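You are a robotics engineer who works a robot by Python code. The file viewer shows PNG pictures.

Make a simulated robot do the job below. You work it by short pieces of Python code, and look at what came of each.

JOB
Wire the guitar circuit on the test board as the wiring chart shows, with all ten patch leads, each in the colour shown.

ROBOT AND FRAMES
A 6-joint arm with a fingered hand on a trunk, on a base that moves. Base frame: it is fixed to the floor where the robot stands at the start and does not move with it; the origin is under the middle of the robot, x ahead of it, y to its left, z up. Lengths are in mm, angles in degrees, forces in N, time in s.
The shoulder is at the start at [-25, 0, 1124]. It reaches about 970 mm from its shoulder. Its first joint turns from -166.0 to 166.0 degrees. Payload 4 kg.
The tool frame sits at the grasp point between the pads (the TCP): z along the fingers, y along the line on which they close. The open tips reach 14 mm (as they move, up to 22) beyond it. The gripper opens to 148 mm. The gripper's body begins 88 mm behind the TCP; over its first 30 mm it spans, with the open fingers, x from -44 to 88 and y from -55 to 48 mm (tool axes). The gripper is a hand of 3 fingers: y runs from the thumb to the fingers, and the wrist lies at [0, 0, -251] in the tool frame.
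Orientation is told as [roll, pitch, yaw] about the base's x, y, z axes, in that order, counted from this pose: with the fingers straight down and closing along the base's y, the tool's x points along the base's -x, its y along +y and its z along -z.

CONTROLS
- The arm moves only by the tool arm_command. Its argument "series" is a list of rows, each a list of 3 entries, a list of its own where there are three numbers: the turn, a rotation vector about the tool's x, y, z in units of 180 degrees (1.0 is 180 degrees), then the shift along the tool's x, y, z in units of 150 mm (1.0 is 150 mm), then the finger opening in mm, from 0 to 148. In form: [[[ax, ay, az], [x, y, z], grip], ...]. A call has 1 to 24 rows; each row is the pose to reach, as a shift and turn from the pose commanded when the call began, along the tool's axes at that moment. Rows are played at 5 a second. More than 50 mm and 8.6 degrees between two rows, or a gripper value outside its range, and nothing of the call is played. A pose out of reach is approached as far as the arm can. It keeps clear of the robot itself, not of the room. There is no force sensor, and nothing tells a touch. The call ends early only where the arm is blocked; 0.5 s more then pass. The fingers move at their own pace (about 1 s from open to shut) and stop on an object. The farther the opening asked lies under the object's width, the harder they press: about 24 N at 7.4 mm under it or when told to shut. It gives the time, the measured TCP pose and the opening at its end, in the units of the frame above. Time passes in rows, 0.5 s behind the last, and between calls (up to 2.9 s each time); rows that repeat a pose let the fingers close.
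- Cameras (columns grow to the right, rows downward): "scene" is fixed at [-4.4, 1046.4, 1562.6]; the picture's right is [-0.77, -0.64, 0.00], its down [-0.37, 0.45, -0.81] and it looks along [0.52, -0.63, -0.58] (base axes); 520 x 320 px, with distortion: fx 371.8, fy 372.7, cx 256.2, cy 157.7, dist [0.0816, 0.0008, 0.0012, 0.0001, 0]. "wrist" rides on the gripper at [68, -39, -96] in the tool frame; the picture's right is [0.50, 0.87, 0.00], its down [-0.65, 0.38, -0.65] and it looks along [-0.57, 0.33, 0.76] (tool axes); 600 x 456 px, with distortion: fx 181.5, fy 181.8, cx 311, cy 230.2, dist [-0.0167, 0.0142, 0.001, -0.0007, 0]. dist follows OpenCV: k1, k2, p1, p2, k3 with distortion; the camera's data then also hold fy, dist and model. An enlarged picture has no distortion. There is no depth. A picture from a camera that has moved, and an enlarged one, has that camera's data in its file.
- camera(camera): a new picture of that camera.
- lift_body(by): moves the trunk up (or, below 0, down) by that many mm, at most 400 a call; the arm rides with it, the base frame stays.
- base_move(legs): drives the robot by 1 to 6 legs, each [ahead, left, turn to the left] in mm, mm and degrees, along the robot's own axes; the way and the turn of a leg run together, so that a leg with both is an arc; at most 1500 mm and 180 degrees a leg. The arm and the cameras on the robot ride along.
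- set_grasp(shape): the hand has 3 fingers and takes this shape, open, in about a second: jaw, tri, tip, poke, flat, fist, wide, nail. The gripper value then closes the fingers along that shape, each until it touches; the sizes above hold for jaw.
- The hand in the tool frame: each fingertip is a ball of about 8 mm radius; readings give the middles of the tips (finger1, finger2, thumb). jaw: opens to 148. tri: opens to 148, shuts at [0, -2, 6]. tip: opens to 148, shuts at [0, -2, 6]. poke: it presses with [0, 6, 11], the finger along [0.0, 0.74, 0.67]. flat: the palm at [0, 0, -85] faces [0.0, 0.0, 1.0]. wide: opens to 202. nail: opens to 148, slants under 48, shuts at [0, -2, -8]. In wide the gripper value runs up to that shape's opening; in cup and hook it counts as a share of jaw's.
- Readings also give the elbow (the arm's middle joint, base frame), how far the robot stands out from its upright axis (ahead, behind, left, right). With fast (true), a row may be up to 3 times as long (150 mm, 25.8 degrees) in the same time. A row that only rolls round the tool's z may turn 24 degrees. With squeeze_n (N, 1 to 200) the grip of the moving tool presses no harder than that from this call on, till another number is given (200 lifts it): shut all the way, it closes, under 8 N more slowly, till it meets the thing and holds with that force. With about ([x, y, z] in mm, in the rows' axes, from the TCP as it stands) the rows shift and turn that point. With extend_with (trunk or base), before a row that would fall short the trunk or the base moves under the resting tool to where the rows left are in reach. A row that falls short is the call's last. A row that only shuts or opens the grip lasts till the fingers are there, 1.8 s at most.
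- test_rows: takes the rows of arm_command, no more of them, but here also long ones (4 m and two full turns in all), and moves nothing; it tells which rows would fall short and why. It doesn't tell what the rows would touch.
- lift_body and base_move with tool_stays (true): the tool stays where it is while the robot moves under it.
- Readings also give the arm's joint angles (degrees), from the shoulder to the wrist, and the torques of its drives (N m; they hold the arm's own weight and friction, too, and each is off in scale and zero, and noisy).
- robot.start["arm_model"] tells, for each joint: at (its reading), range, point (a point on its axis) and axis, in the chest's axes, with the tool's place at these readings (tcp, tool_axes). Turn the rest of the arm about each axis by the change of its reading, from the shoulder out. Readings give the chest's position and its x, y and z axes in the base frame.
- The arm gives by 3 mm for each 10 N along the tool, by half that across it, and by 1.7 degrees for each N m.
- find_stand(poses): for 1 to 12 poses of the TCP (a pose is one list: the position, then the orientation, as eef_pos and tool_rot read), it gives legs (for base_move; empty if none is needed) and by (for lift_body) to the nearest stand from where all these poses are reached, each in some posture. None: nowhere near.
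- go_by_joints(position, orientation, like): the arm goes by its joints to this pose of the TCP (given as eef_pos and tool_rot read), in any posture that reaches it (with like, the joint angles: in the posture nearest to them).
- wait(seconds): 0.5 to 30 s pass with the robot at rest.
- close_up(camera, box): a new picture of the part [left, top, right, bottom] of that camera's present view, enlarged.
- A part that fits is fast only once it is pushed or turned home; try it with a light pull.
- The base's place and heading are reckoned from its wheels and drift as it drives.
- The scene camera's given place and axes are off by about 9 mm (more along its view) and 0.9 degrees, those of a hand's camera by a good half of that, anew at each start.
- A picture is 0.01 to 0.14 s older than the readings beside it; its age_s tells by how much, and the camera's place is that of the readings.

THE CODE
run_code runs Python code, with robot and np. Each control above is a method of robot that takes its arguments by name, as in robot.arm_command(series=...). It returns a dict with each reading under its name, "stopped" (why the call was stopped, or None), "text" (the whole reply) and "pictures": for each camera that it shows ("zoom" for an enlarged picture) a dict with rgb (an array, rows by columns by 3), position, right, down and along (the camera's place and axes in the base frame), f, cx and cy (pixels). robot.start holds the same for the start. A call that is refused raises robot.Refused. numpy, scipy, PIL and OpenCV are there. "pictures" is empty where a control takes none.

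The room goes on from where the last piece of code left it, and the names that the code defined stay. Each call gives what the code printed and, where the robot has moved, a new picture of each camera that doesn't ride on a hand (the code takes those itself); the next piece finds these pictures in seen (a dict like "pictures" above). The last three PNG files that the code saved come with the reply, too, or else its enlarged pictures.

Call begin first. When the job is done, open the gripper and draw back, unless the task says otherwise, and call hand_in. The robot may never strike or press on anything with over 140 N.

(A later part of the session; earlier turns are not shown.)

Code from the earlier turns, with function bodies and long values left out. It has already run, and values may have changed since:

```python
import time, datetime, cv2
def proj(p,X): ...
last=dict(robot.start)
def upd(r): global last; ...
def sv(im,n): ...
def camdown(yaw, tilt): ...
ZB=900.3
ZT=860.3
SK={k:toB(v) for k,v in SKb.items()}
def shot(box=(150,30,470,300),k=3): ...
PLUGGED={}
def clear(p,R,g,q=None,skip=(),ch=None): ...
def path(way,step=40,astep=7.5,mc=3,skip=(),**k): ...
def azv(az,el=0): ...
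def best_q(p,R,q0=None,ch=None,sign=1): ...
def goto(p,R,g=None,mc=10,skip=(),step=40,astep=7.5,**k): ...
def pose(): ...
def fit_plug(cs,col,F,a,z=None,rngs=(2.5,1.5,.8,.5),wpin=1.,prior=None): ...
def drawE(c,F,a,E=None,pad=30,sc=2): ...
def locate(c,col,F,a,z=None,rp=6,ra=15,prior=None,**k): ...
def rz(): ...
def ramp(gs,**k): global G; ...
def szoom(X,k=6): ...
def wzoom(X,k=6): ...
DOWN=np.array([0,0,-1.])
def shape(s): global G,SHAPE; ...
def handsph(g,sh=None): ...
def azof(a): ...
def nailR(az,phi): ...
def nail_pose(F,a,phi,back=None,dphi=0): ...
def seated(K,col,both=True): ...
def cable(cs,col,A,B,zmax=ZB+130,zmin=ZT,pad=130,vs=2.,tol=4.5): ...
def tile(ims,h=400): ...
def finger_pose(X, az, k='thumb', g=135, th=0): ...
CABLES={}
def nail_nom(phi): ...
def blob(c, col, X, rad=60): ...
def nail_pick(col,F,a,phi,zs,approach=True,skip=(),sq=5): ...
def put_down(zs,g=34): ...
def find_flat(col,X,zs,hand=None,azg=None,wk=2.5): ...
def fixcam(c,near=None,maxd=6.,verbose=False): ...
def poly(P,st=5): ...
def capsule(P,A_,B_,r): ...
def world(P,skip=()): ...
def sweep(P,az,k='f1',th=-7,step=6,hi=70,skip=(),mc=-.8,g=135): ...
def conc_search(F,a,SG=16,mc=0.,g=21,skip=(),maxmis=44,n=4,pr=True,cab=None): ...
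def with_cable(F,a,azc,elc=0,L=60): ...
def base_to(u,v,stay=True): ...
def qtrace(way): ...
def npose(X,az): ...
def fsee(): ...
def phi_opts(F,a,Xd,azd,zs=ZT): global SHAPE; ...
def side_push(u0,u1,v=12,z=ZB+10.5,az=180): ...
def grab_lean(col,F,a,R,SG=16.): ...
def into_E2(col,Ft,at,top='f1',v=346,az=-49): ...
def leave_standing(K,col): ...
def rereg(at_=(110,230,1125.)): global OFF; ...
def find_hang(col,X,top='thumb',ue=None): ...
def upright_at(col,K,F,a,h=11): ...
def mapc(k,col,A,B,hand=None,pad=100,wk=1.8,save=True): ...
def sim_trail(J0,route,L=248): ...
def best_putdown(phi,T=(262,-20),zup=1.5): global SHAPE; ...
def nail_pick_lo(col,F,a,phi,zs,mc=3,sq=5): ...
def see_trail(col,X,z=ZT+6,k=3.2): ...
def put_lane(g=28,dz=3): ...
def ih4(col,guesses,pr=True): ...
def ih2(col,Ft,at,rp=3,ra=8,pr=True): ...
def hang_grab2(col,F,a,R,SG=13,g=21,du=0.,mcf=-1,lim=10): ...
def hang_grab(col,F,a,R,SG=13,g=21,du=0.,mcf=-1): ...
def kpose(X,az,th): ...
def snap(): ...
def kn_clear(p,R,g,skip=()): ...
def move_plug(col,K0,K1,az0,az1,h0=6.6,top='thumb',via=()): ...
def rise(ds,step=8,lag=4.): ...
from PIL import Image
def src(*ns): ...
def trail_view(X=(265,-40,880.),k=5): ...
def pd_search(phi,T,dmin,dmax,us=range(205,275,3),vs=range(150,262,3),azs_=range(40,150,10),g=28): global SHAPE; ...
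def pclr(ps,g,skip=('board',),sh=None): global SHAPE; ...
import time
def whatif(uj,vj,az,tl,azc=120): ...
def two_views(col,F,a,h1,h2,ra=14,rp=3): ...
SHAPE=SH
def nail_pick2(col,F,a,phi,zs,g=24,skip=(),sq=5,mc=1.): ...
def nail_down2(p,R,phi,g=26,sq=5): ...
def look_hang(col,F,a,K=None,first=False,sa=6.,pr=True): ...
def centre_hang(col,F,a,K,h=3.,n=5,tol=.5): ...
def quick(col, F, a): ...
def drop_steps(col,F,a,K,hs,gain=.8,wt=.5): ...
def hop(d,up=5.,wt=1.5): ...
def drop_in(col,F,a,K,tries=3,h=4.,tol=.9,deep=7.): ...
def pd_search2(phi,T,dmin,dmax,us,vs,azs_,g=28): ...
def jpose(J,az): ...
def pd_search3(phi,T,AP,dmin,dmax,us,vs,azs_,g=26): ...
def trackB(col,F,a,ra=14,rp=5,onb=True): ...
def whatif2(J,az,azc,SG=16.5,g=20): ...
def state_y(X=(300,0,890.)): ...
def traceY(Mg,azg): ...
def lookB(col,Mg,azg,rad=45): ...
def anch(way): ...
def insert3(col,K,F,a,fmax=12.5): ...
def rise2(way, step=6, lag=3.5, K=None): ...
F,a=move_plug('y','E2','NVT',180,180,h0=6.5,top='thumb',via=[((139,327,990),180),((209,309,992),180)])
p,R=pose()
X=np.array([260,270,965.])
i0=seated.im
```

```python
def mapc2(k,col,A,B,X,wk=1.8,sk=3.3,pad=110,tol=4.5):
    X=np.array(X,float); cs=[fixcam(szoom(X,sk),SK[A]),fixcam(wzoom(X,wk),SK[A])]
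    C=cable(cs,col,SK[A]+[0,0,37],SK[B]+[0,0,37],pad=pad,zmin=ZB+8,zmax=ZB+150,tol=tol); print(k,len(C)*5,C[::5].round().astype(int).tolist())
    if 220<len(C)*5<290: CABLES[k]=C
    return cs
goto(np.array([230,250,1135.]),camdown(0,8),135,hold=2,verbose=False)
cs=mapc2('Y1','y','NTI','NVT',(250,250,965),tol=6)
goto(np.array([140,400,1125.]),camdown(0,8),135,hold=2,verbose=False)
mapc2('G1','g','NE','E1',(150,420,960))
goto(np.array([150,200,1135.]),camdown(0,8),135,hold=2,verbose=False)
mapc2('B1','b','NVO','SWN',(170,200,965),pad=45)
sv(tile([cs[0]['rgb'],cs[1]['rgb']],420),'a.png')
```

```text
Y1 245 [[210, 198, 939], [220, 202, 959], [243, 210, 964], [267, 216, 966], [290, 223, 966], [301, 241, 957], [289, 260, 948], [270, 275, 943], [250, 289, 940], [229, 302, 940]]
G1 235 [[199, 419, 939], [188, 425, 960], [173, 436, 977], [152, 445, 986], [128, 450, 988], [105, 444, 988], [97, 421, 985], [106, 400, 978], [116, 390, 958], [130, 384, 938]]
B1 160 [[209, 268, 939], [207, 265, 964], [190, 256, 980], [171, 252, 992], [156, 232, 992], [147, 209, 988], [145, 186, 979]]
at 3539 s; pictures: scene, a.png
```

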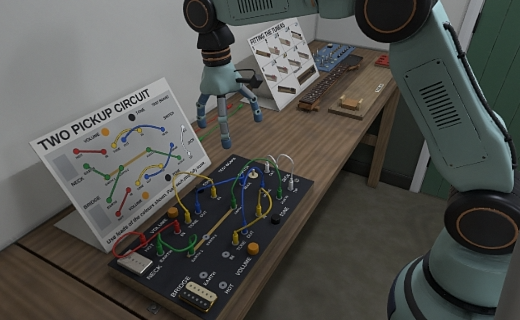

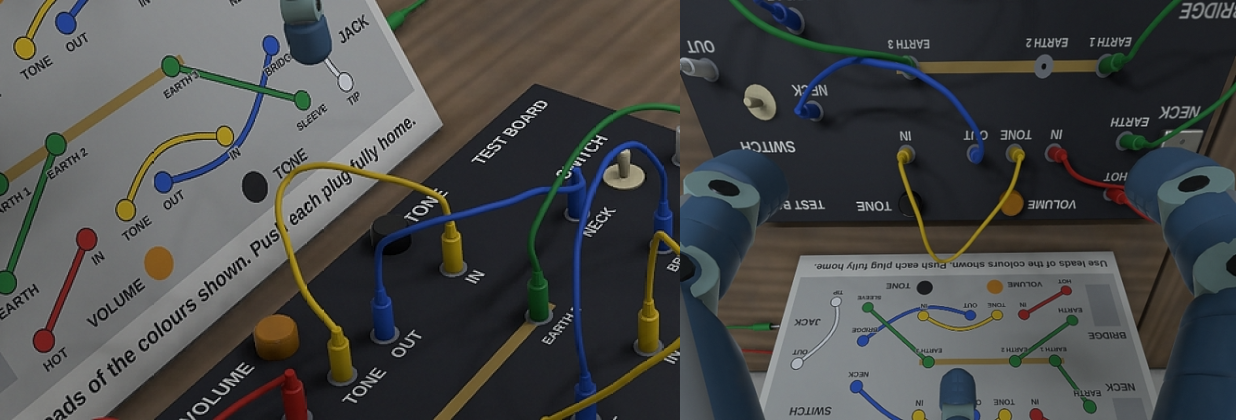

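```python
def pd_search4(T,dmin,dmax,us,vs,g=26,phis=(0,60)):
    S=handsph(g,'nail'); res=[]
    for phi in phis:
      Ft_=nail_nom(phi)[0]
      for az in range(-180,180,15):
        Rd=nailR(az,phi); best=None
        for u in us:
            for v in vs:
                J=np.array([u,v,908.]); X=J+36*azv(az); d=np.hypot(J[0]-T[0],J[1]-T[1])
                if not dmin<=d<=dmax: continue
                w=np.r_[T,908.]-J; w/=np.linalg.norm(w)
                if w@azv(az)>.5: continue
                P=X-Rd@Ft_+S[:30,:3]@Rd.T; PP=np.vstack([P,P+[0,0,20],P+[0,0,40]]); D=world(PP,('board',)); D.pop('board',None); cl=(np.min(list(D.values()),0)-np.tile(S[:30,3],3)).min()
                cw=(capsule(P,J,J+60*w,2)-S[:30,3]).min(); sc=min(cl,cw+8)
                if best is None or sc>best[0]: best=(round(sc,1),round(cl,1),round(cw,1),phi,az,X.round().tolist(),[u,v],round(d))
        if best: res.append(best)
    return sorted(res)[::-1]
for r in pd_search4((50,520),238,252,range(95,175,6),range(270,310,4))[:14]: print(r)
```

```text
(np.float64(7.7), np.float64(7.7), np.float64(5.5), 60, -135, [124.0, 269.0, 908.0], [149, 294], 247)
(np.float64(7.5), np.float64(9.5), np.float64(-0.5), 0, 45, [138.0, 315.0, 908.0], [113, 290], 238)
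(np.float64(7.3), np.float64(9.4), np.float64(-0.7), 60, -15, [148.0, 269.0, 908.0], [113, 278], 250)
(np.float64(7.1), np.float64(7.1), np.float64(5.5), 60, -150, [130.0, 284.0, 908.0], [161, 302], 245)
(np.float64(7.0), np.float64(7.0), np.float64(5.5), 0, -75, [140.0, 259.0, 908.0], [131, 294], 240)
(np.float64(6.9), np.float64(6.9), np.float64(5.5), 60, -75, [170.0, 259.0, 908.0], [161, 294], 252)
(np.float64(6.4), np.float64(6.4), np.float64(3.4), 60, -30, [156.0, 276.0, 908.0], [125, 294], 238)
(np.float64(5.6), np.float64(5.6), np.float64(5.5), 0, 30, [156.0, 300.0, 908.0], [125, 282], 250)
(np.float64(4.8), np.float64(7.5), np.float64(-3.2), 60, 0, [149.0, 290.0, 908.0], [113, 290], 238)
(np.float64(4.1), np.float64(4.1), np.float64(5.5), 0, 15, [172.0, 307.0, 908.0], [137, 298], 238)
(np.float64(3.6), np.float64(3.6), np.float64(-3.6), 0, -150, [100.0, 276.0, 908.0], [131, 294], 240)
(np.float64(3.2), np.float64(3.2), np.float64(5.5), 0, -60, [131.0, 251.0, 908.0], [113, 282], 246)
(np.float64(3.0), np.float64(4.5), np.float64(-5.0), 0, -180, [131.0, 302.0, 908.0], [167, 302], 247)
(np.float64(3.0), np.float64(3.0), np.float64(5.2), 0, -90, [155.0, 270.0, 908.0], [155, 306], 238)
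at 3539 s; pictures: none, as the robot has not moved
```

```python
goto(np.array([170,60,1135.]),camdown(0,8),135,verbose=False)
base_to(-330,0)
goto(np.array([200,-80,1135.]),camdown(0,8),135,verbose=False)
base_to(-275,-130)
rereg((200,20,1125.))
Fg,ag=find_flat('g',(452,-52),ZT,hand=[400,-70,1020],azg=90); i1=np.array(Image.open('a.png'))
c=wzoom(np.array([480,-150,866.]),1.5); sv(c['rgb'],'b.png')
X=np.array([507,-27,866.3]); c=fixcam(wzoom(X,4),X); o,d,w=blob(c,'r',X,30); M=o+d*(866.3-o[2])/d[2]
Fr,ar=locate([c],'r',M+13*azv(90),azv(90),z=866.3,rp=3,ra=15); print('red',Fr.round(1),round(azof(ar)),fit_plug.info)
sv(tile([i1,drawE(c,Fr,ar,fit_plug.E[0],pad=150)],380),'a.png')
SH=SHAPE;SHAPE='nail'
for phi in range(0,360,60):
    p,R=nail_pose(Fg,ag,phi); q=best_q(p,R); print(phi,None if q is None else q.round(),clear(p,R,30,q,('bench',))[:2],clear(p+[0,0,45],R,30,q,('bench',))[:1])
SHAPE=SH
```

```text
base None [140.3, 248.5, 8.3] chest [-332.    4. 1127.] tcp [ 167.   60. 1134.]
  base None [221.3, 127.1, 8.6] chest [-275. -129. 1127.] tcp [ 199.  -77. 1136.]
  disc [ 2.98  0.19  0.42  0.   -0.15 -0.08  1.  ]
  disc [ 0.88  0.37  0.15  0.01 -0.05  0.14  4.  ]
  disc [ 0.25  0.09  0.07 -0.01  0.01  0.01  4.  ]
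  lies [452.9 -42.  866.3] 92.8 (65, 48)
red [506.9 -16.9 866.4] 90 (65, 49)
0 [-7. 65.  0. 39. -1. 69.  4.] [(-4.8, 'chart', 35), (21.0, 'wall', 33)] [(1.4, 'chart', 35)]
60 [ -7.  62.   0.  45.  -1.  66. -56.] [(21.0, 'wall', 16), (29.8, 'chart', 6)] [(21.0, 'wall', 16)]
120 [  -7.   65.    0.   39.   -1.   69. -116.] [(21.0, 'wall', 33), (26.4, 'chart', 16)] [(21.0, 'wall', 33)]
180 None [(21.0, 'wall', 26), (29.8, 'chart', 16)] [(21.0, 'wall', 26)]
240 [ -7.  65.   0.  39.  -1.  69. 124.] [(-27.5, 'wall', 35), (26.4, 'chart', 26)] [(-27.5, 'wall', 35)]
300 [-7. 62.  0. 45. -1. 66. 64.] [(-8.8, 'chart', 35), (21.0, 'wall', 6)] [(-8.8, 'chart', 35)]
at 3553 s; pictures: scene, b.png, a.png
```

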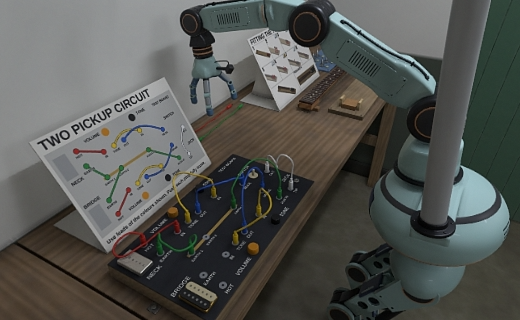

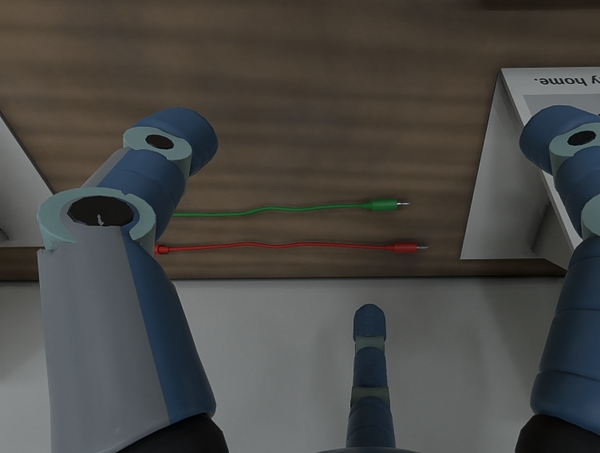

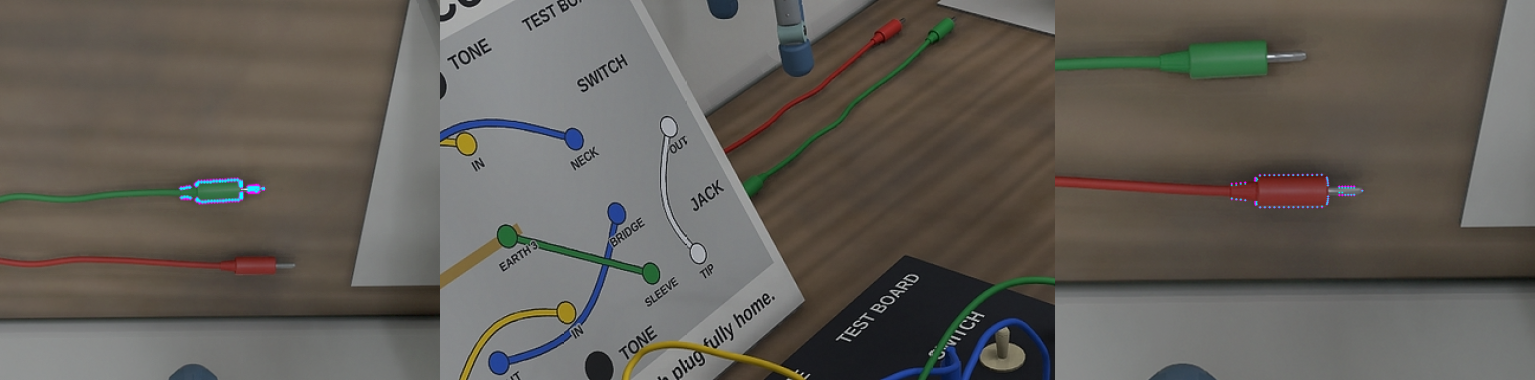

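```python
Ft,at=nail_pick('g',Fg,ag,60,ZT)
print(np.round(last['joint angles']))
```

```text
refit [1.6  1.72 0.02] -0.0 (45, 29)
  down -2 3.9
  held r [13.9 16.1 14.5] z [-9.  -8.1 -8.5] 15.6 3563.8
[ -8.  60.   0.  45.  -1.  67. -56.]
at 3564 s; pictures: scene, a.png
```

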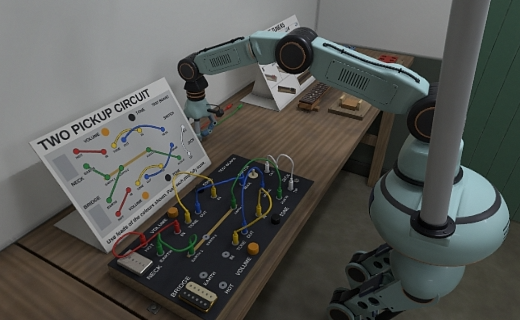

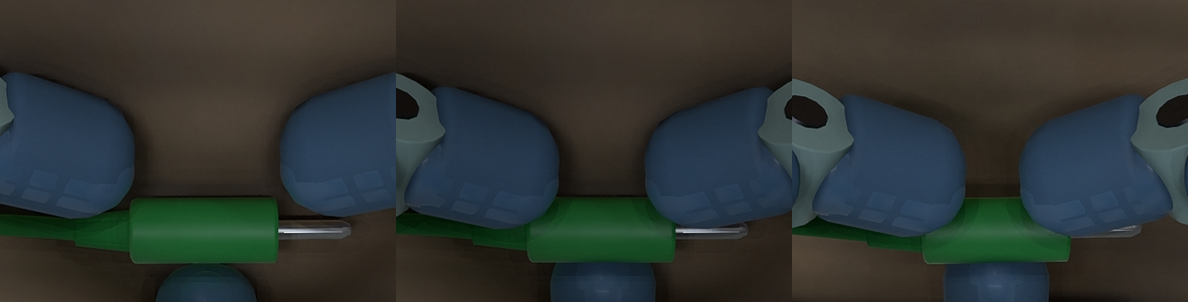

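```python
route=[((453,-42,890),93),((400,-60,895),105),((300,-85,895),122),((200,-100,890),135),((135,-100,885),140)]
print(sim_trail((465,-330),route))
way=[npose(X,az) for X,az in route[1:]]; qtrace(way)
path(way,step=12,astep=4,w=.4,hold=1); print(*rz())
put_down(ZT)
sv(szoom(np.array([280,-170,870.]),2.2)['rgb'],'a.png')
```

```text
[([465, -324], 238, 104), ([460, -317], 249, 125), ([420, -277], 250, 142), ([376, -248], 250, 150)]
  n 24 min q5 23.0 maxstep [0. 3. 0. 6. 0. 3. 3.] err 0.2 end [  -4.   21.    0.  128.   -1.   23. -106.]
at [ 142.52 -112.16  880.67] gap 15.6 q [  -4.   21.    0.  128.   -0.   24. -107.] clr (20.2, 'bench', 0)
r [13.9 16.1 14.5] z [-9.  -8.1 -8.5] 15.6 3570.5
at 3577 s; pictures: scene, a.png
```

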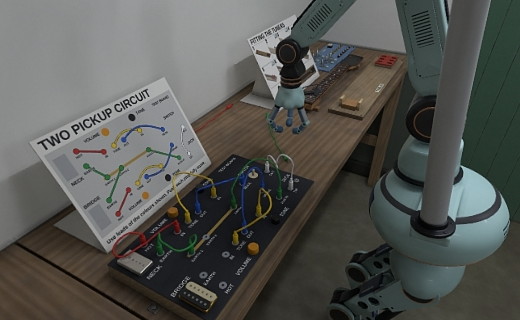

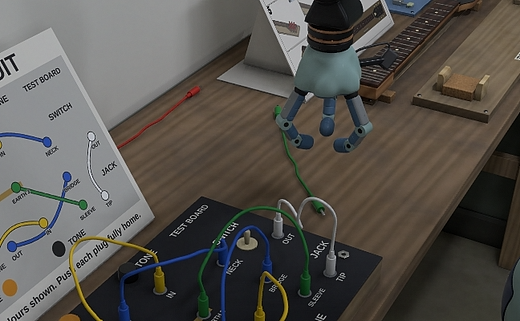

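```python
shape('jaw')
for az in (15,30,45):
  for th in (0,-3):
    for k in ('thumb','f1','f2'):
        o=[]
        for X in ((525.5,-33,869.7),(455,-48,869.7)):
            p,R=finger_pose(X,az,k,135,th); q=best_q(p,R); o.append((None if q is None else q[[3,6]].round().tolist(),clear(p,R,135,q,('bench',))[:2]))
        print(az,th,k,o)
```

```text
15 0 thumb [(None, [(1.8, 'wall', 26), (22.1, 'chart', 16)]), (None, [(41.5, 'board', 15), (42.3, 'chart', 10)])]
15 0 f1 [([43.0, 52.0], [(-18.7, 'chart', 35), (1.8, 'wall', 6)]), ([72.0, 51.0], [(-3.7, 'chart', 35), (41.5, 'board', 25)])]
15 0 f2 [([43.0, -68.0], [(1.8, 'wall', 16), (22.1, 'chart', 6)]), ([72.0, -68.0], [(41.5, 'board', 5), (42.3, 'chart', 0)])]
15 -3 thumb [(None, [(-0.6, 'wall', 26), (21.5, 'chart', 16)]), (None, [(42.8, 'chart', 10), (43.7, 'board', 14)])]
15 -3 f1 [([33.0, 52.0], [(-20.3, 'chart', 35), (-0.6, 'wall', 6)]), ([68.0, 52.0], [(-5.3, 'chart', 35), (43.7, 'board', 24)])]
15 -3 f2 [([33.0, -68.0], [(-0.6, 'wall', 16), (21.5, 'chart', 6)]), ([68.0, -68.0], [(42.8, 'chart', 0), (43.7, 'board', 4)])]
30 0 thumb [([39.0, 155.0], [(-16.8, 'wall', 35), (46.5, 'chart', 33)]), ([70.0, 155.0], [(53.7, 'wall', 35), (54.9, 'board', 15)])]
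30 0 f1 [([39.0, 35.0], [(-3.8, 'chart', 35), (2.0, 'wall', 6)]), ([70.0, 35.0], [(14.5, 'chart', 35), (54.9, 'board', 25)])]
30 0 f2 [([39.0, -85.0], [(2.0, 'wall', 16), (46.5, 'chart', 33)]), ([70.0, -85.0], [(54.9, 'board', 5), (71.6, 'chart', 16)])]
30 -3 thumb [([29.0, 156.0], [(-22.3, 'wall', 35), (38.5, 'chart', 33)]), ([66.0, 156.0], [(48.2, 'wall', 35), (56.1, 'board', 14)])]
30 -3 f1 [([29.0, 36.0], [(-6.9, 'chart', 35), (-0.0, 'wall', 6)]), ([66.0, 36.0], [(9.9, 'chart', 35), (56.1, 'board', 24)])]
30 -3 f2 [([29.0, -84.0], [(-0.0, 'wall', 16), (38.5, 'chart', 33)]), ([66.0, -84.0], [(56.1, 'board', 4), (70.4, 'chart', 16)])]
45 0 thumb [([30.0, 139.0], [(-38.3, 'wall', 35), (56.0, 'chart', 26)]), ([67.0, 138.0], [(32.2, 'wall', 35), (71.0, 'chart', 26)])]
45 0 f1 [([30.0, 19.0], [(2.5, 'wall', 6), (15.0, 'chart', 35)]), ([67.0, 18.0], [(36.2, 'chart', 35), (73.0, 'wall', 6)])]
45 0 f2 [([30.0, -101.0], [(2.5, 'wall', 16), (56.0, 'chart', 16)]), ([67.0, -102.0], [(71.0, 'chart', 16), (73.0, 'wall', 16)])]
45 -3 thumb [([12.0, 139.0], [(-42.8, 'wall', 35), (50.9, 'chart', 33)]), ([63.0, 140.0], [(27.7, 'wall', 35), (69.3, 'chart', 26)])]
45 -3 f1 [([12.0, 19.0], [(-2.7, 'wall', 33), (10.5, 'chart', 35)]), ([63.0, 20.0], [(30.7, 'chart', 35), (67.8, 'wall', 33)])]
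45 -3 f2 [([12.0, -101.0], [(-2.7, 'wall', 33), (50.9, 'chart', 33)]), ([63.0, -100.0], [(67.8, 'wall', 33), (69.3, 'chart', 16)])]
at 3578 s; pictures: scene
```

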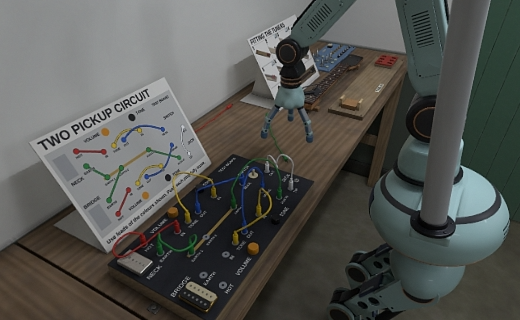

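```python
p,R=finger_pose((515,-36,869.7),30,'f2',135,0)
goto(np.array([330,-100,1040.]),R,135,verbose=False); path([(p+[0,0,70],R)],step=20,hold=2,w=.6,mc=5)
X=np.array([507,-30,866.3]); c=wzoom(X,2.5)
Fr,ar=locate([c],'r',Fr,ar,z=866.3,rp=3,ra=5); print(Fr.round(1),round(azof(ar)),fit_plug.info)
im=c['rgb'].copy()
for u in (531,541,551):
    U=proj(c,np.array([[u,v,ZT] for v in range(-100,20,6)],float))
    for q in U: cv2.circle(im,(int(q[0]),int(q[1])),1,(255,255,0) if u==541 else (0,255,255),-1)
sv(cv2.resize(im,None,fx=1.6,fy=1.6),'a.png')
```

```text
at [448.72 -74.31 945.98] gap 134.3 q [ -6.  55.   0.  45.  -1.  72. -85.] clr (12.5, 'wall', 16)
[508.3 -16.8 866. ] 89 (65, 44)
at 3582 s; pictures: scene, a.png
```

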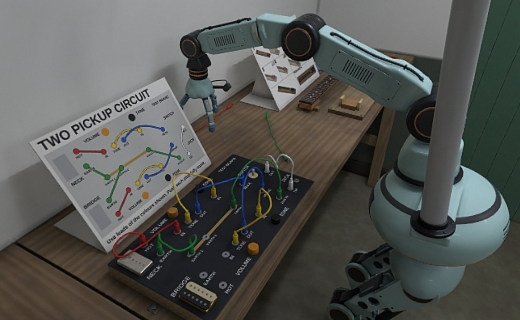

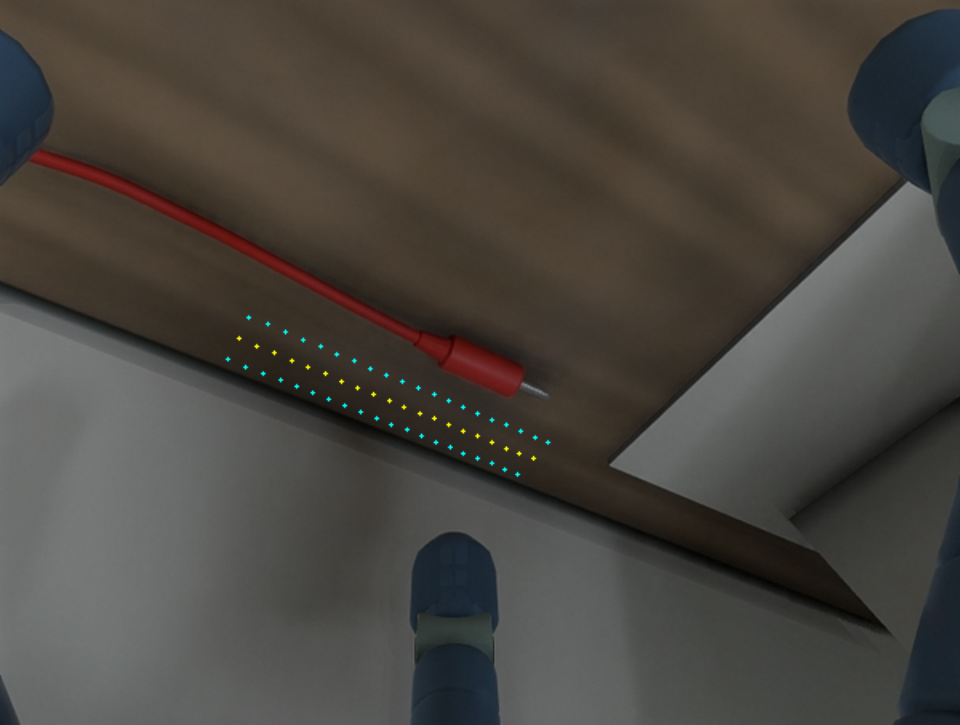

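```python
P=[np.array(x) for x in ((526.5,-33,869.9),(505,-34,869.9),(485,-37,869.9),(462,-42,869.9))]
sweep(P,30,k='f2',th=0,step=5,hi=70)
X=np.array([447,-42,866.3]); c=wzoom(X,2.5); o,d,w=blob(c,'r',X,50); M=o+d*(866.3-o[2])/d[2]; print(M.round())
Fr,ar=locate([c],'r',M+13*azv(90),azv(90),z=866.3,rp=3,ra=40); print(Fr.round(1),round(azof(ar)),fit_plug.info)
sv(tile([drawE(c,Fr,ar,fit_plug.E[0],pad=250),wzoom(X,1.2)['rgb']],450),'a.png')
```

```text
Traceback (most recent call last):
  File "code496", line 2, in <module>
    sweep(P,30,k='f2',th=0,step=5,hi=70)
    ~~~~~^^^^^^^^^^^^^^^^^^^^^^^^^^^^^^^
  File "code225", line 4, in sweep
    goto(p+[0,0,hi],R,g,hold=1,verbose=False,skip=skip,mc=3); path([(p+[0,0,20],R)],step=15,hold=1,w=.6,verbose=False,skip=skip,mc=0)
    ~~~~^^^^^^^^^^^^^^^^^^^^^^^^^^^^^^^^^^^^^^^^^^^^^^^^^^^^
  File "code24", line 27, in goto
    return path(way,step=step*1.15,astep=min(8.4,astep*1.12),mc=mc,skip=skip,**k)
  File "code22", line 74, in path
    if we>2 or worst[0]<mc or q[3]<12: raise Bad(f'refused: reach {we:.1f} clear {worst} jump {jump:.0f} q {q}')
                                       ^^^^^^^^^^^^^^^^^^^^^^^^^^^^^^^^^^^^^^^^^^^^^^^^^^^^^^^^^^^^^^^^^^^^^^^^^
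Bad: refused: reach 0.1 clear (1.0, 'wall', 16) jump 10 q [ -6.16  59.44   0.    35.22  -0.85  77.67 -84.86]
at 3582 s; pictures: none, as the robot has not moved
```

```python
_world3=world
def world(P,skip=()):
    D=_world3(P,skip)
    if 'wall' in D: D['wall']=550-P[:,0]
    return D
sweep(P,30,k='f2',th=0,step=5,hi=70)
X=np.array([447,-42,866.3]); c=wzoom(X,2.5); o,d,w=blob(c,'r',X,50); M=o+d*(866.3-o[2])/d[2]; print(M.round())
Fr,ar=locate([c],'r',M+13*azv(90),azv(90),z=866.3,rp=3,ra=40); print(Fr.round(1),round(azof(ar)),fit_plug.info)
sv(tile([drawE(c,Fr,ar,fit_plug.E[0],pad=250),wzoom(X,1.2)['rgb']],450),'a.png')
```

```text
[466. -26. 866.]
[465.1 -17.7 866.1] 99 (65, 51)
at 3591 s; pictures: scene, a.png
```

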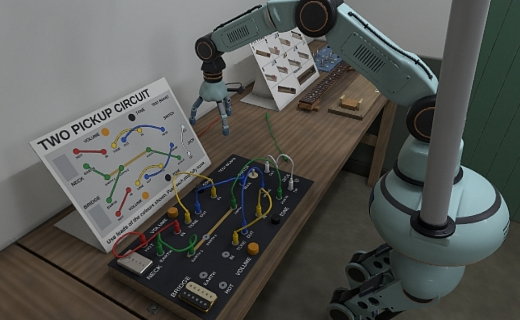

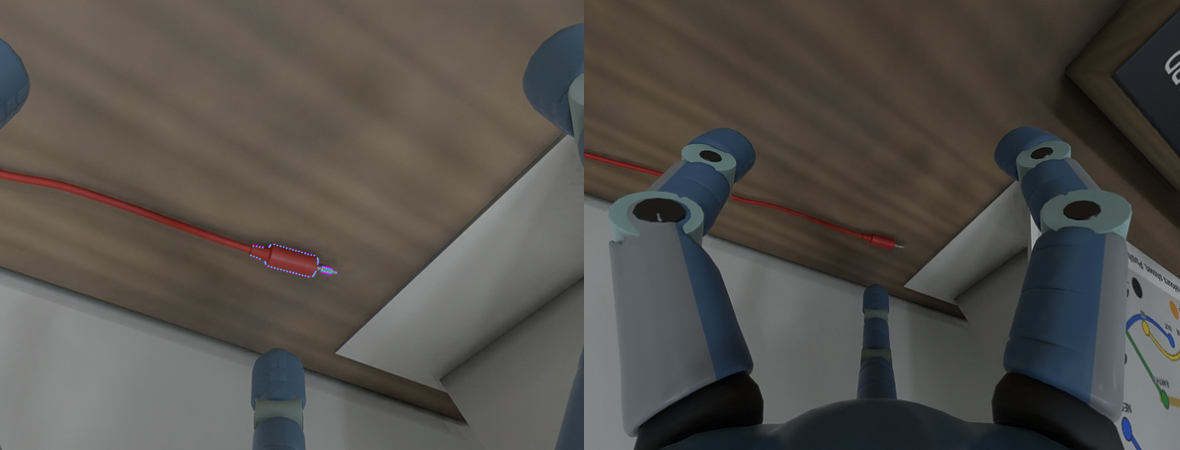

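```python
SH=SHAPE;SHAPE='nail'
for phi in range(0,360,60):
    p,R=nail_pose(Fr,ar,phi); q=best_q(p,R); print(phi,None if q is None else q.round(),clear(p,R,28,q,('bench',))[:2],clear(p+[0,0,45],R,28,q,('bench',))[:1])
SHAPE=SH
res=pd_search4((25,521),234,246,range(105,165,4),range(285,330,4))
SHAPE='nail'
for r in res[:12]:
    az=r[4]; X=np.array(r[5]); o=[]
    for phi in range(r[3],360,120):
        Rd=nailR(az,phi); pd=X-Rd@nail_nom(phi)[0]; o.append((phi,min(clear(pd+[0,0,z],Rd,26,None,('board',))[0][0] for z in (0,20)),round((-25-az+(15+85)-(phi-300)+79+180-75)%360-180)))
    print([float(x) for x in r[:3]],r[3:],o)
SHAPE=SH
```

```text
0 [-9. 72.  0. 24. -1. 77. -1.] [(-23.8, 'chart', 35), (16.5, 'wall', 33)] [(-13.8, 'chart', 34)]
60 [ -9.  67.   0.  34.  -1.  72. -61.] [(5.9, 'chart', 33), (17.7, 'wall', 16)] [(10.1, 'chart', 6)]
120 [  -9.   72.    0.   24.   -1.   77. -121.] [(-0.6, 'chart', 16), (16.5, 'wall', 33)] [(-0.6, 'chart', 16)]
180 None [(5.9, 'chart', 33), (12.1, 'wall', 35)] [(10.1, 'chart', 16)]
240 [ -9.  72.   0.  24.  -1.  77. 119.] [(-30.9, 'wall', 35), (-0.6, 'chart', 26)] [(-30.9, 'wall', 35)]
300 [-9. 67.  0. 34. -1. 72. 59.] [(-36.9, 'chart', 35), (17.7, 'wall', 6)] [(-36.9, 'chart', 35)]
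[10.4, 11.6, 2.4] (0, 45, [142.0, 326.0, 908.0], [117, 301], 238) [(0, 12.2, -26), (120, 12.2, -146), (240, 5.0, 94)]
[9.4, 9.4, 5.5] (0, -75, [138.0, 274.0, 908.0], [129, 309], 236) [(0, 9.7, 94), (120, 9.7, -26), (240, 9.7, -146)]
[8.9, 8.9, 5.5] (60, -120, [123.0, 286.0, 908.0], [141, 317], 235) [(60, 9.0, 79), (180, 9.0, -41), (300, 9.0, -161)]
[8.7, 8.8, 0.7] (60, -15, [144.0, 292.0, 908.0], [109, 301], 235) [(60, 8.7, -26), (180, 8.7, -146), (300, 8.6, 94)]
[8.2, 8.2, 5.5] (60, -135, [116.0, 280.0, 908.0], [141, 305], 245) [(60, 9.8, 94), (180, 9.8, -26), (300, 9.8, -146)]
[7.6, 7.6, 5.5] (0, 15, [156.0, 310.0, 908.0], [121, 301], 240) [(0, 7.4, 4), (120, 7.4, -116), (240, 1.8, 124)]
[7.0, 7.0, 4.9] (0, -90, [149.0, 273.0, 908.0], [149, 309], 246) [(0, 7.0, 109), (120, 7.0, -11), (240, 7.0, -131)]
[6.9, 6.9, 2.0] (0, -105, [144.0, 290.0, 908.0], [153, 325], 234) [(0, 0.7, 124), (120, 6.9, 4), (240, 6.9, -116)]
[6.3, 6.3, 4.0] (60, -165, [126.0, 308.0, 908.0], [161, 317], 245) [(60, -1.8, 124), (180, 6.2, 4), (300, 6.2, -116)]
[6.1, 6.2, -1.9] (60, 0, [157.0, 301.0, 908.0], [121, 301], 240) [(60, 6.5, -41), (180, 6.5, -161), (300, 6.5, 79)]
[6.1, 6.1, 4.3] (60, -30, [152.0, 279.0, 908.0], [121, 297], 244) [(60, 6.2, -11), (180, 6.2, -131), (300, 6.2, 109)]
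[5.1, 5.1, 5.5] (60, -150, [118.0, 303.0, 908.0], [149, 321], 235) [(60, 2.0, 109), (180, 4.9, -11), (300, 4.9, -131)]
at 3591 s; pictures: none, as the robot has not moved
```

```python
SHAPE='nail'
for Fx in ((450,-20),(435,-23),(420,-27),(400,-35)):
    p,R=nail_pose(np.r_[Fx,866.3],azv(103),60); q=best_q(p,R); print(Fx,clear(p,R,28,q,('bench',))[:2])
SHAPE='jaw'
P=[np.array(x) for x in ((486,-27,869.9),(470,-31,869.9),(450,-37,869.9),(425,-45,869.9))]
sweep(P,30,k='f2',th=0,step=5,hi=70)
X=np.array([420,-35,866.3]); c=wzoom(X,2.5); o,d,w=blob(c,'r',X,60); M=o+d*(866.3-o[2])/d[2]; print(M.round())
Fr,ar=locate([c],'r',M+13*azv(105),azv(105),z=866.3,rp=3,ra=40); print(Fr.round(1),round(azof(ar)),fit_plug.info)
SHAPE='nail'; p,R=nail_pose(Fr,ar,60); q=best_q(p,R); print(q.round(),clear(p,R,30,q,('bench',))[:2]); SHAPE='jaw'
sv(tile([drawE(c,Fr,ar,fit_plug.E[0],pad=250),wzoom(X,1.2)['rgb']],400),'a.png')
```

```text
(450, -20) [(11.0, 'chart', 33), (32.6, 'wall', 16)]
(435, -23) [(18.2, 'chart', 6), (47.6, 'wall', 16)]
(420, -27) [(22.2, 'chart', 6), (62.6, 'wall', 16)]
(400, -35) [(30.2, 'chart', 6), (70.3, 'board', 6)]
[411. -46. 866.]
[405.4 -32.9 866.3] 114 (65, 48)
[ -9.  53.   0.  63.  -1.  56. -76.] [(36.2, 'chart', 6), (70.9, 'board', 6)]
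at 3600 s; pictures: scene, a.png
```

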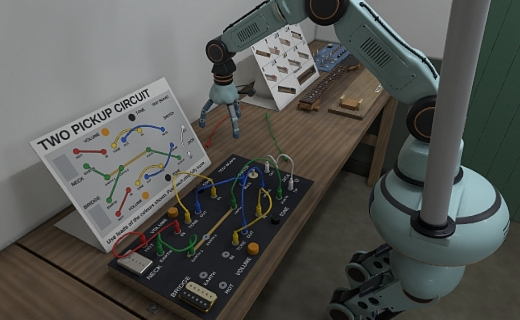

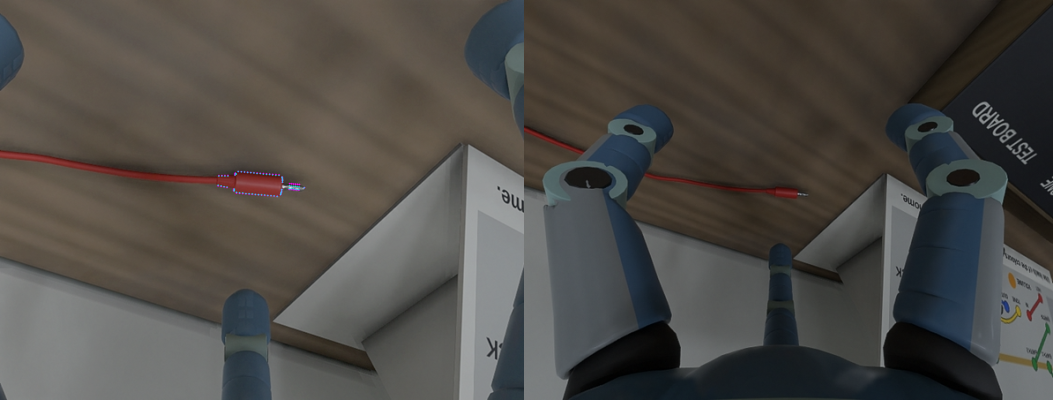

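```python
SHAPE='nail'; p,R=nail_pose(Fr,ar,120); q=best_q(p,R); print(q.round(),clear(p,R,30,q,('bench',))[:2]); SHAPE='jaw'
p0,R0=pose(); path([(p0+[-10,-15,40],R0)],verbose=False)
Ft,at=nail_pick('r',Fr,ar,120,ZT)
print(np.round(last['joint angles']))
```

```text
[  -9.   55.    0.   60.   -1.   58. -135.] [(8.3, 'chart', 16), (73.2, 'wall', 33)]
Traceback (most recent call last):
  File "code500", line 3, in <module>
    Ft,at=nail_pick('r',Fr,ar,120,ZT)
          ~~~~~~~~~^^^^^^^^^^^^^^^^^^
  File "code170", line 13, in nail_pick
    grip(30,1); goto(p+[0,0,max(45,pose()[0][2]-p[2]-25)],R,30,verbose=False,skip=skip); path([(p+[0,0,45],R)],verbose=False,skip=skip)
                ~~~~^^^^^^^^^^^^^^^^^^^^^^^^^^^^^^^^^^^^^^^^^^^^^^^^^^^^^^^^^^^^^^^^^^^
  File "code24", line 27, in goto
    return path(way,step=step*1.15,astep=min(8.4,astep*1.12),mc=mc,skip=skip,**k)
  File "code22", line 74, in path
    if we>2 or worst[0]<mc or q[3]<12: raise Bad(f'refused: reach {we:.1f} clear {worst} jump {jump:.0f} q {q}')
                                       ^^^^^^^^^^^^^^^^^^^^^^^^^^^^^^^^^^^^^^^^^^^^^^^^^^^^^^^^^^^^^^^^^^^^^^^^^
Bad: refused: reach 0.2 clear (8.3, 'chart', 16) jump 6 q [  -9.01   47.2     0.     57.53   -1.3    67.64 -135.54]
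at 3605 s; pictures: scene
```

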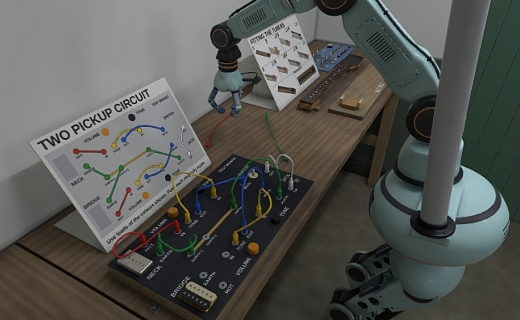

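```python
p,R=nail_pose(Fr,ar,120)
goto(p+[0,-15,70],R,30,verbose=False); path([(p+[0,0,40],R)],step=12,verbose=False,mc=6)
Ft,at=nail_pick('r',Fr,ar,120,ZT,approach=False)
print(np.round(last['joint angles']))
```

```text
refit [ 1.62  1.38 -0.36] -1.4 (64, 51)
  down -3 4.8
  held r [16.  15.  14.8] z [-9.3 -9.4 -8.6] 16.9 3614.3
[  -9.   53.    0.   60.   -2.   60. -134.]
at 3614 s; pictures: scene, a.png
```

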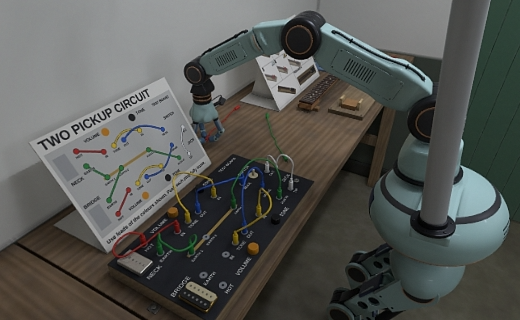

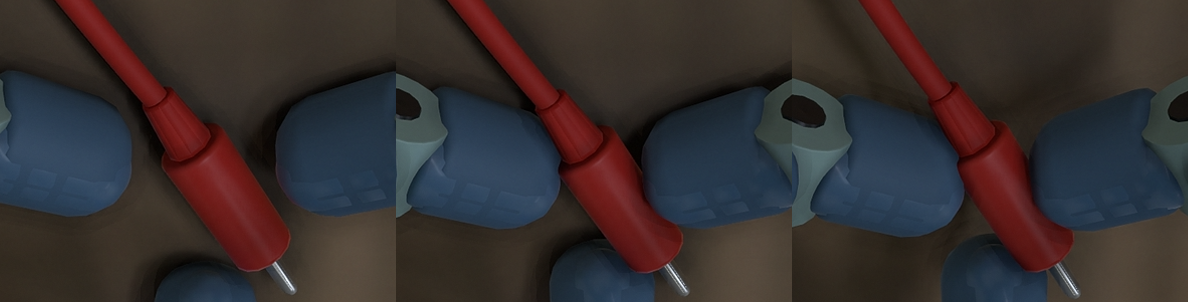

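```python
way=[jpose((412,-85,950),112),jpose((400,-95,1050),108),jpose((360,-75,1135),100),jpose((320,-55,1195),85),jpose((250,-10,1270),55),jpose((240,40,1292),40)]
qtrace(way); path(way,step=11,astep=4.5,w=.3); upd(robot.wait(seconds=1)); print(*rz())
i0=szoom(np.array([240,30,1100.]),1.5)['rgb']
base_to(-300,170); print(*rz())
Fb,ab=look_hang('r',np.array([240,40,1005.]),DOWN,first=True)
sv(tile([i0,shot((255,168,365,252),4)['rgb']]+look_hang.ims,380),'a.png')
```

```text
n 38 min q5 61.0 maxstep [1. 1. 0. 2. 0. 1. 5.] err 0.2 end [-24.  19.   0.  54.  -3. 100. -48.]
at [ 259.47   50.35 1287.38] gap 16.6 q [-24.  18.   0.  56.  -3.  99. -48.] clr (19.4, 'chart', 16)
r [16.  13.7 15.3] z [-9.3 -9.  -9.5] 16.6 3626.2
  base None [145.9, 422.8, 8.4] chest [-296.  178. 1128.] tcp [ 260.   53. 1286.]
r [16.  13.7 15.3] z [-9.3 -9.  -9.5] 16.7 3632.9
  blob [ 218.   31. 1033.] [20.7, 20.7]
  tip [ 208.5    5.  1003.3] axis [ 0.05 -0.1  -0.99] (96, 55) [43, 53] fix [-0.3  0.2] 7 None
at 3633 s; pictures: scene, a.png
```

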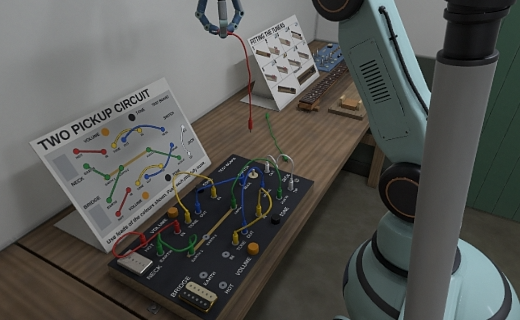

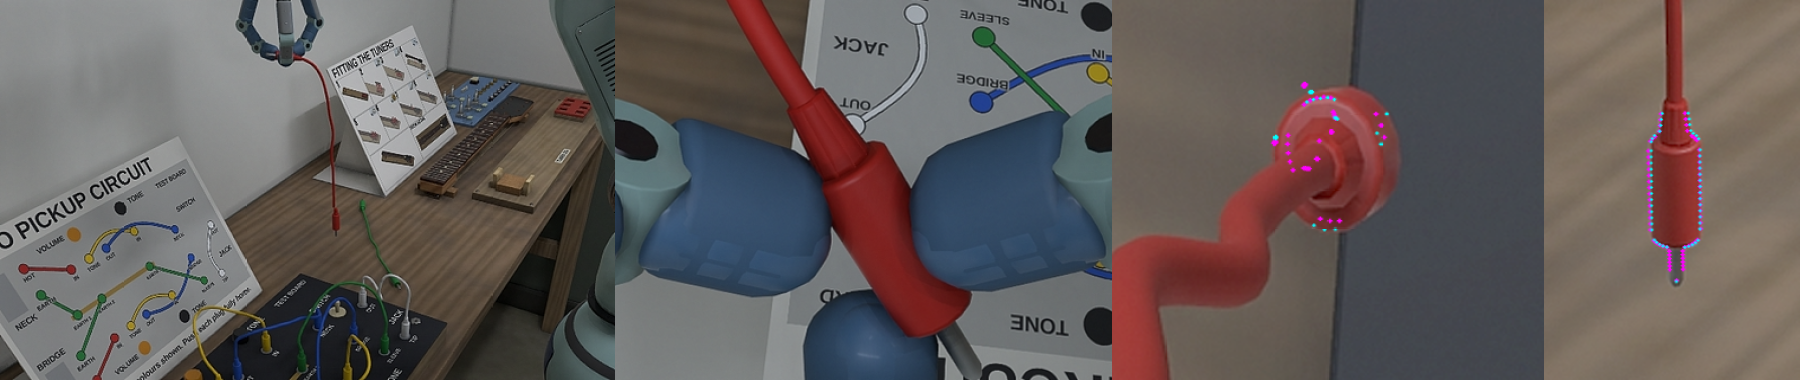

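```python
def hpose(P,z,az,off=45): return jpose(np.r_[np.array(P,float)+off*azv(az)[:2],z],az)
zj=1295
way=[hpose((190,20),zj,20),hpose((190,40),zj,-30),hpose((222,110),zj,-70),hpose((230,250),zj,-78),hpose((175,330),zj,-75),hpose((85,352),zj,-70),hpose((42,430),zj-5,-65),hpose((25,524),zj-20,-65)]
o=qtrace(way); print(o[:,6].min().round(),o[:,6].max().round(),o[:,3].min().round())
path(way,step=12,astep=4.5,w=.3,hold=2); upd(robot.wait(seconds=2)); print(*rz())
Fb,ab=look_hang('r',np.array([25,524,1000.]),DOWN,first=True)
sv(tile([szoom(np.array([30,500,1080.]),1.3)['rgb'],shot((255,168,365,252),4)['rgb']]+look_hang.ims,380),'a.png')
```

```text
n 67 min q5 89.0 maxstep [2. 2. 0. 3. 0. 1. 4.] err 0.0 end [-49.   1.   0.  85.  -6.  89.  83.]
-81.0 83.0 51.0
at [  49.15  461.65 1270.98] gap 16.7 q [-49.   1.   0.  85.  -5.  89.  83.] clr (229.2, 'wall', 16)
r [16.  15.1 15.5] z [-9.3 -9.6 -9.1] 16.7 3651.0
  blob [  21.  523. 1011.] [0.6, 0.6]
  tip [ 21.9 522.3 988.2] axis [-0.01  0.   -1.  ] (99, 74) [40, 59] fix [ 0.5 -2.7] 9 [ 0.36 -0.28  0.  ]
at 3651 s; pictures: scene, a.png
```

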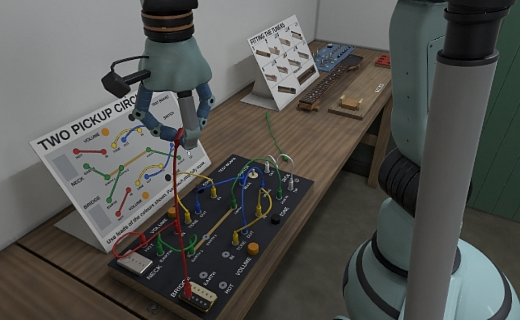

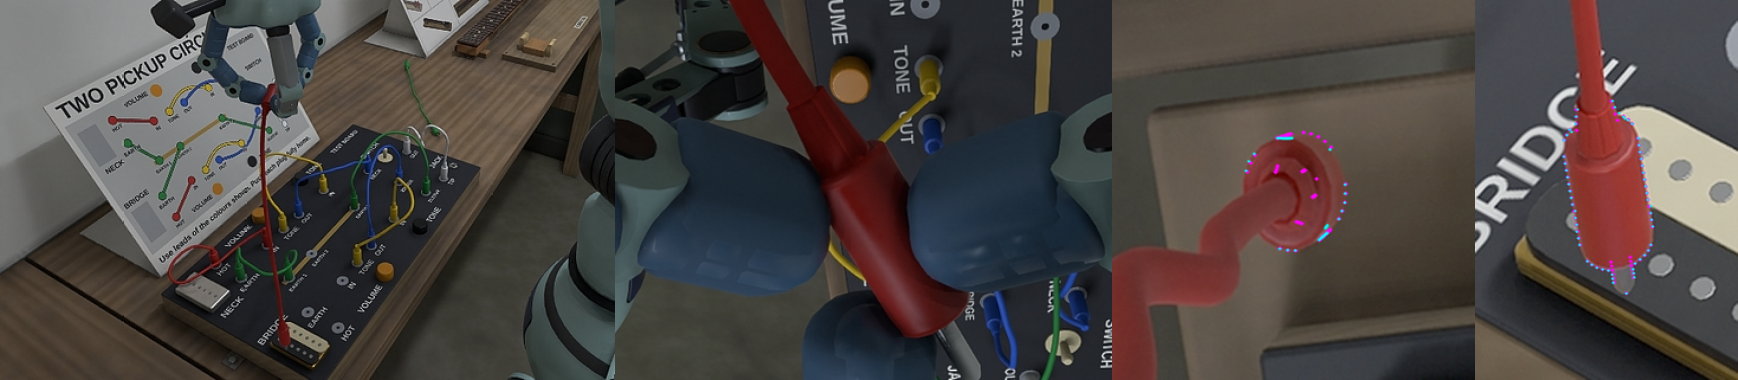

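```python
def whatif3(J,az,tl,azc,elc=25,SG=16.,g=21):
    a=azv(az,tl-90); F=np.array(J,float)+36*a
    with_cable(F,a,azc,elc,L=25); r=conc_search(F,a,SG=SG,g=g,n=1,pr=False,mc=.5); CABLES.pop('tmp',None)
    return None if not r else round(np.degrees(np.arccos(np.clip(r[0][:,2]@a,-1,1))))
t0=time.time()
for uj in (30,55):
    print(uj,[(vj,tl,whatif3((uj,vj,round(ZT+1.3+49.5*np.cos(np.radians(tl)))),112,tl,-68)) for vj,tl in ((512,30),(522,30),(515,42),(528,42),(530,52))],round(time.time()-t0))
sv(wzoom(np.array([0,560,880.]),2.5)['rgb'],'a.png')
```

```text
30 [(512, 30, 32), (522, 30, 16), (515, 42, 36), (528, 42, 16), (530, 52, 24)] 18
55 [(512, 30, 32), (522, 30, 16), (515, 42, 36), (528, 42, 20), (530, 52, 28)] 37
at 3651 s; pictures: a.png
```

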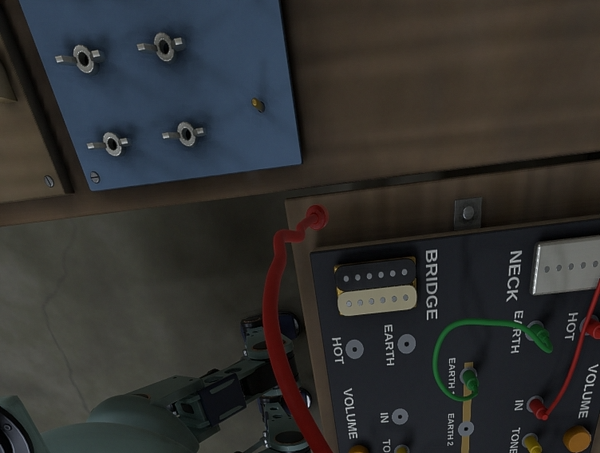

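```python
p,R=pose(); JA=p+R@(Ft-36*at); tip=Fb+13.5*ab; d=np.array([22,566,ZT+2])-tip; print(JA.round(),d.round())
way=[jpose(JA+[d[0],d[1],-60],-65),jpose(JA+d+[0,0,12],-65),jpose(JA+d,-65),jpose((64,465,1128),-66),jpose((88,405,1090),-68),jpose((108,356,1040),-70)]
qtrace(way); path(way,step=9,astep=4,w=.3,hold=2); print(*rz())
X=np.array([30,540,885.]); c=fixcam(wzoom(X,2.5),X)
Fb,ab=lookB('r',(27,548,880),112)
sv(tile([c['rgb'],lookB.im,szoom(np.array([70,450,930.]),2.4)['rgb']],400),'a.png')
```

```text
[  44.  483. 1276.] [   0.   44. -126.]
  n 28 min q5 50.0 maxstep [2. 1. 0. 2. 0. 2. 2.] err 0.2 end [-25.   6.   0. 117.  -4.  50.  67.]
at [ 111.6   333.74 1035.87] gap 16.1 q [-25.   6.   0. 117.  -4.  50.  66.] clr (78.8, 'cG1', 22)
r [16.  13.8 14.8] z [-9.3 -8.8 -9.1] 16.1 3660.7
  B F [-102.  426.  872.] az 174 tilt 42 joint [-78. 423. 899.] (0, 0)
at 3661 s; pictures: scene, a.png
```

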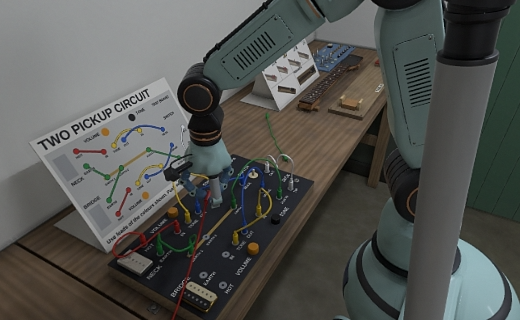

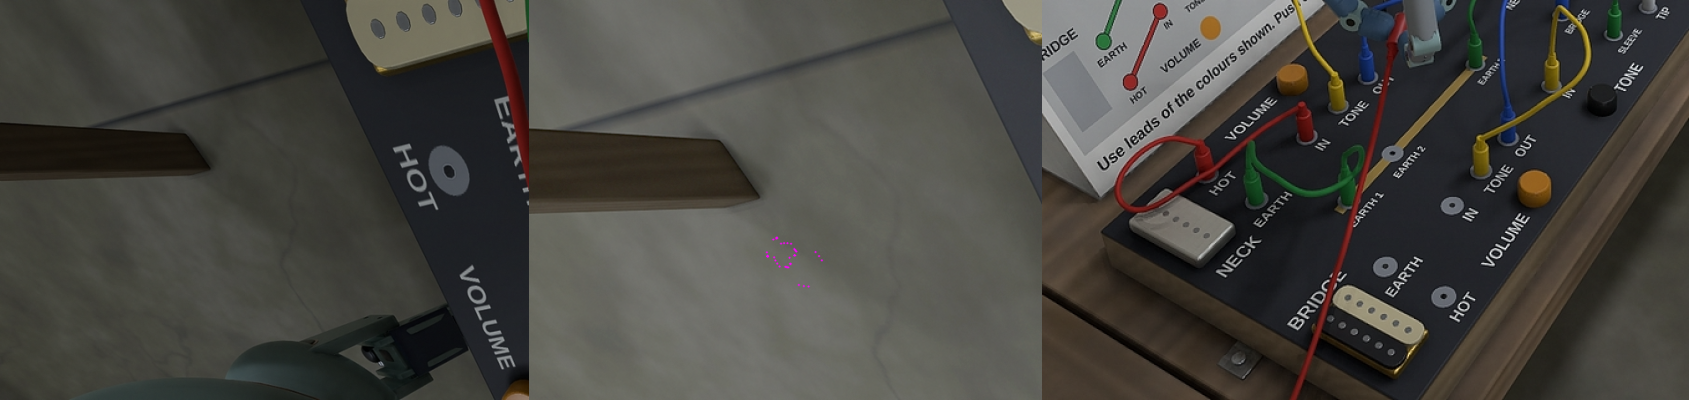

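```python
way=[jpose((120,325,992),-73),jpose((127,311,950),-75),jpose((129,307,922),-75)]
p,R=jpose((129,306,907.5),-75)
pclr([(p+d,R) for d in ([0,0,0],[0,0,18],[0,5,35],[0,10,55],[0,12,80],[0,12,120])],26)
path(way,step=7,astep=4,w=0,hold=2,mc=3); print(*rz())
X=np.array([70,440,915.]); s_=fixcam(szoom(X,2.8),X)
im=s_['rgb'].copy()
for q in proj(s_,poly([[35,528,898],[51,487,918],[68,446,917],[129,307,922]],12)): cv2.circle(im,(int(q[0]),int(q[1])),1,(0,255,255),-1)
sv(tile([im,wzoom(X,1.01)['rgb']],480),'a.png')
```

```text
[130. 284. 903.] [(10.1, 'pNVT', 6), (12.5, 'cB2', 19), (12.6, 'pBVT', 26)]
[130. 284. 921.] [(11.7, 'cB2', 18), (16.5, 'pBVT', 24), (19.6, 'pNVT', 5)]
[130. 289. 938.] [(10.1, 'cB2', 17), (23.4, 'cB1', 17), (24.1, 'pBVT', 23)]
[130. 294. 958.] [(9.0, 'cB2', 16), (25.5, 'cB1', 16), (38.2, 'pBVT', 22)]
[130. 296. 983.] [(20.5, 'cB2', 15), (31.3, 'cB1', 13), (57.8, 'pBVT', 21)]
[ 130.  296. 1023.] [(44.4, 'cB2', 13), (50.7, 'cB1', 12), (84.1, 'cY2', 14)]
at [130.35 284.58 917.5 ] gap 16.1 q [-17.  19.   0. 122.  -4.  32.  64.] clr (9.2, 'cB2', 16)
r [16.  13.8 14.8] z [-9.3 -8.8 -9.1] 16.1 3665.4
at 3666 s; pictures: scene, a.png
```

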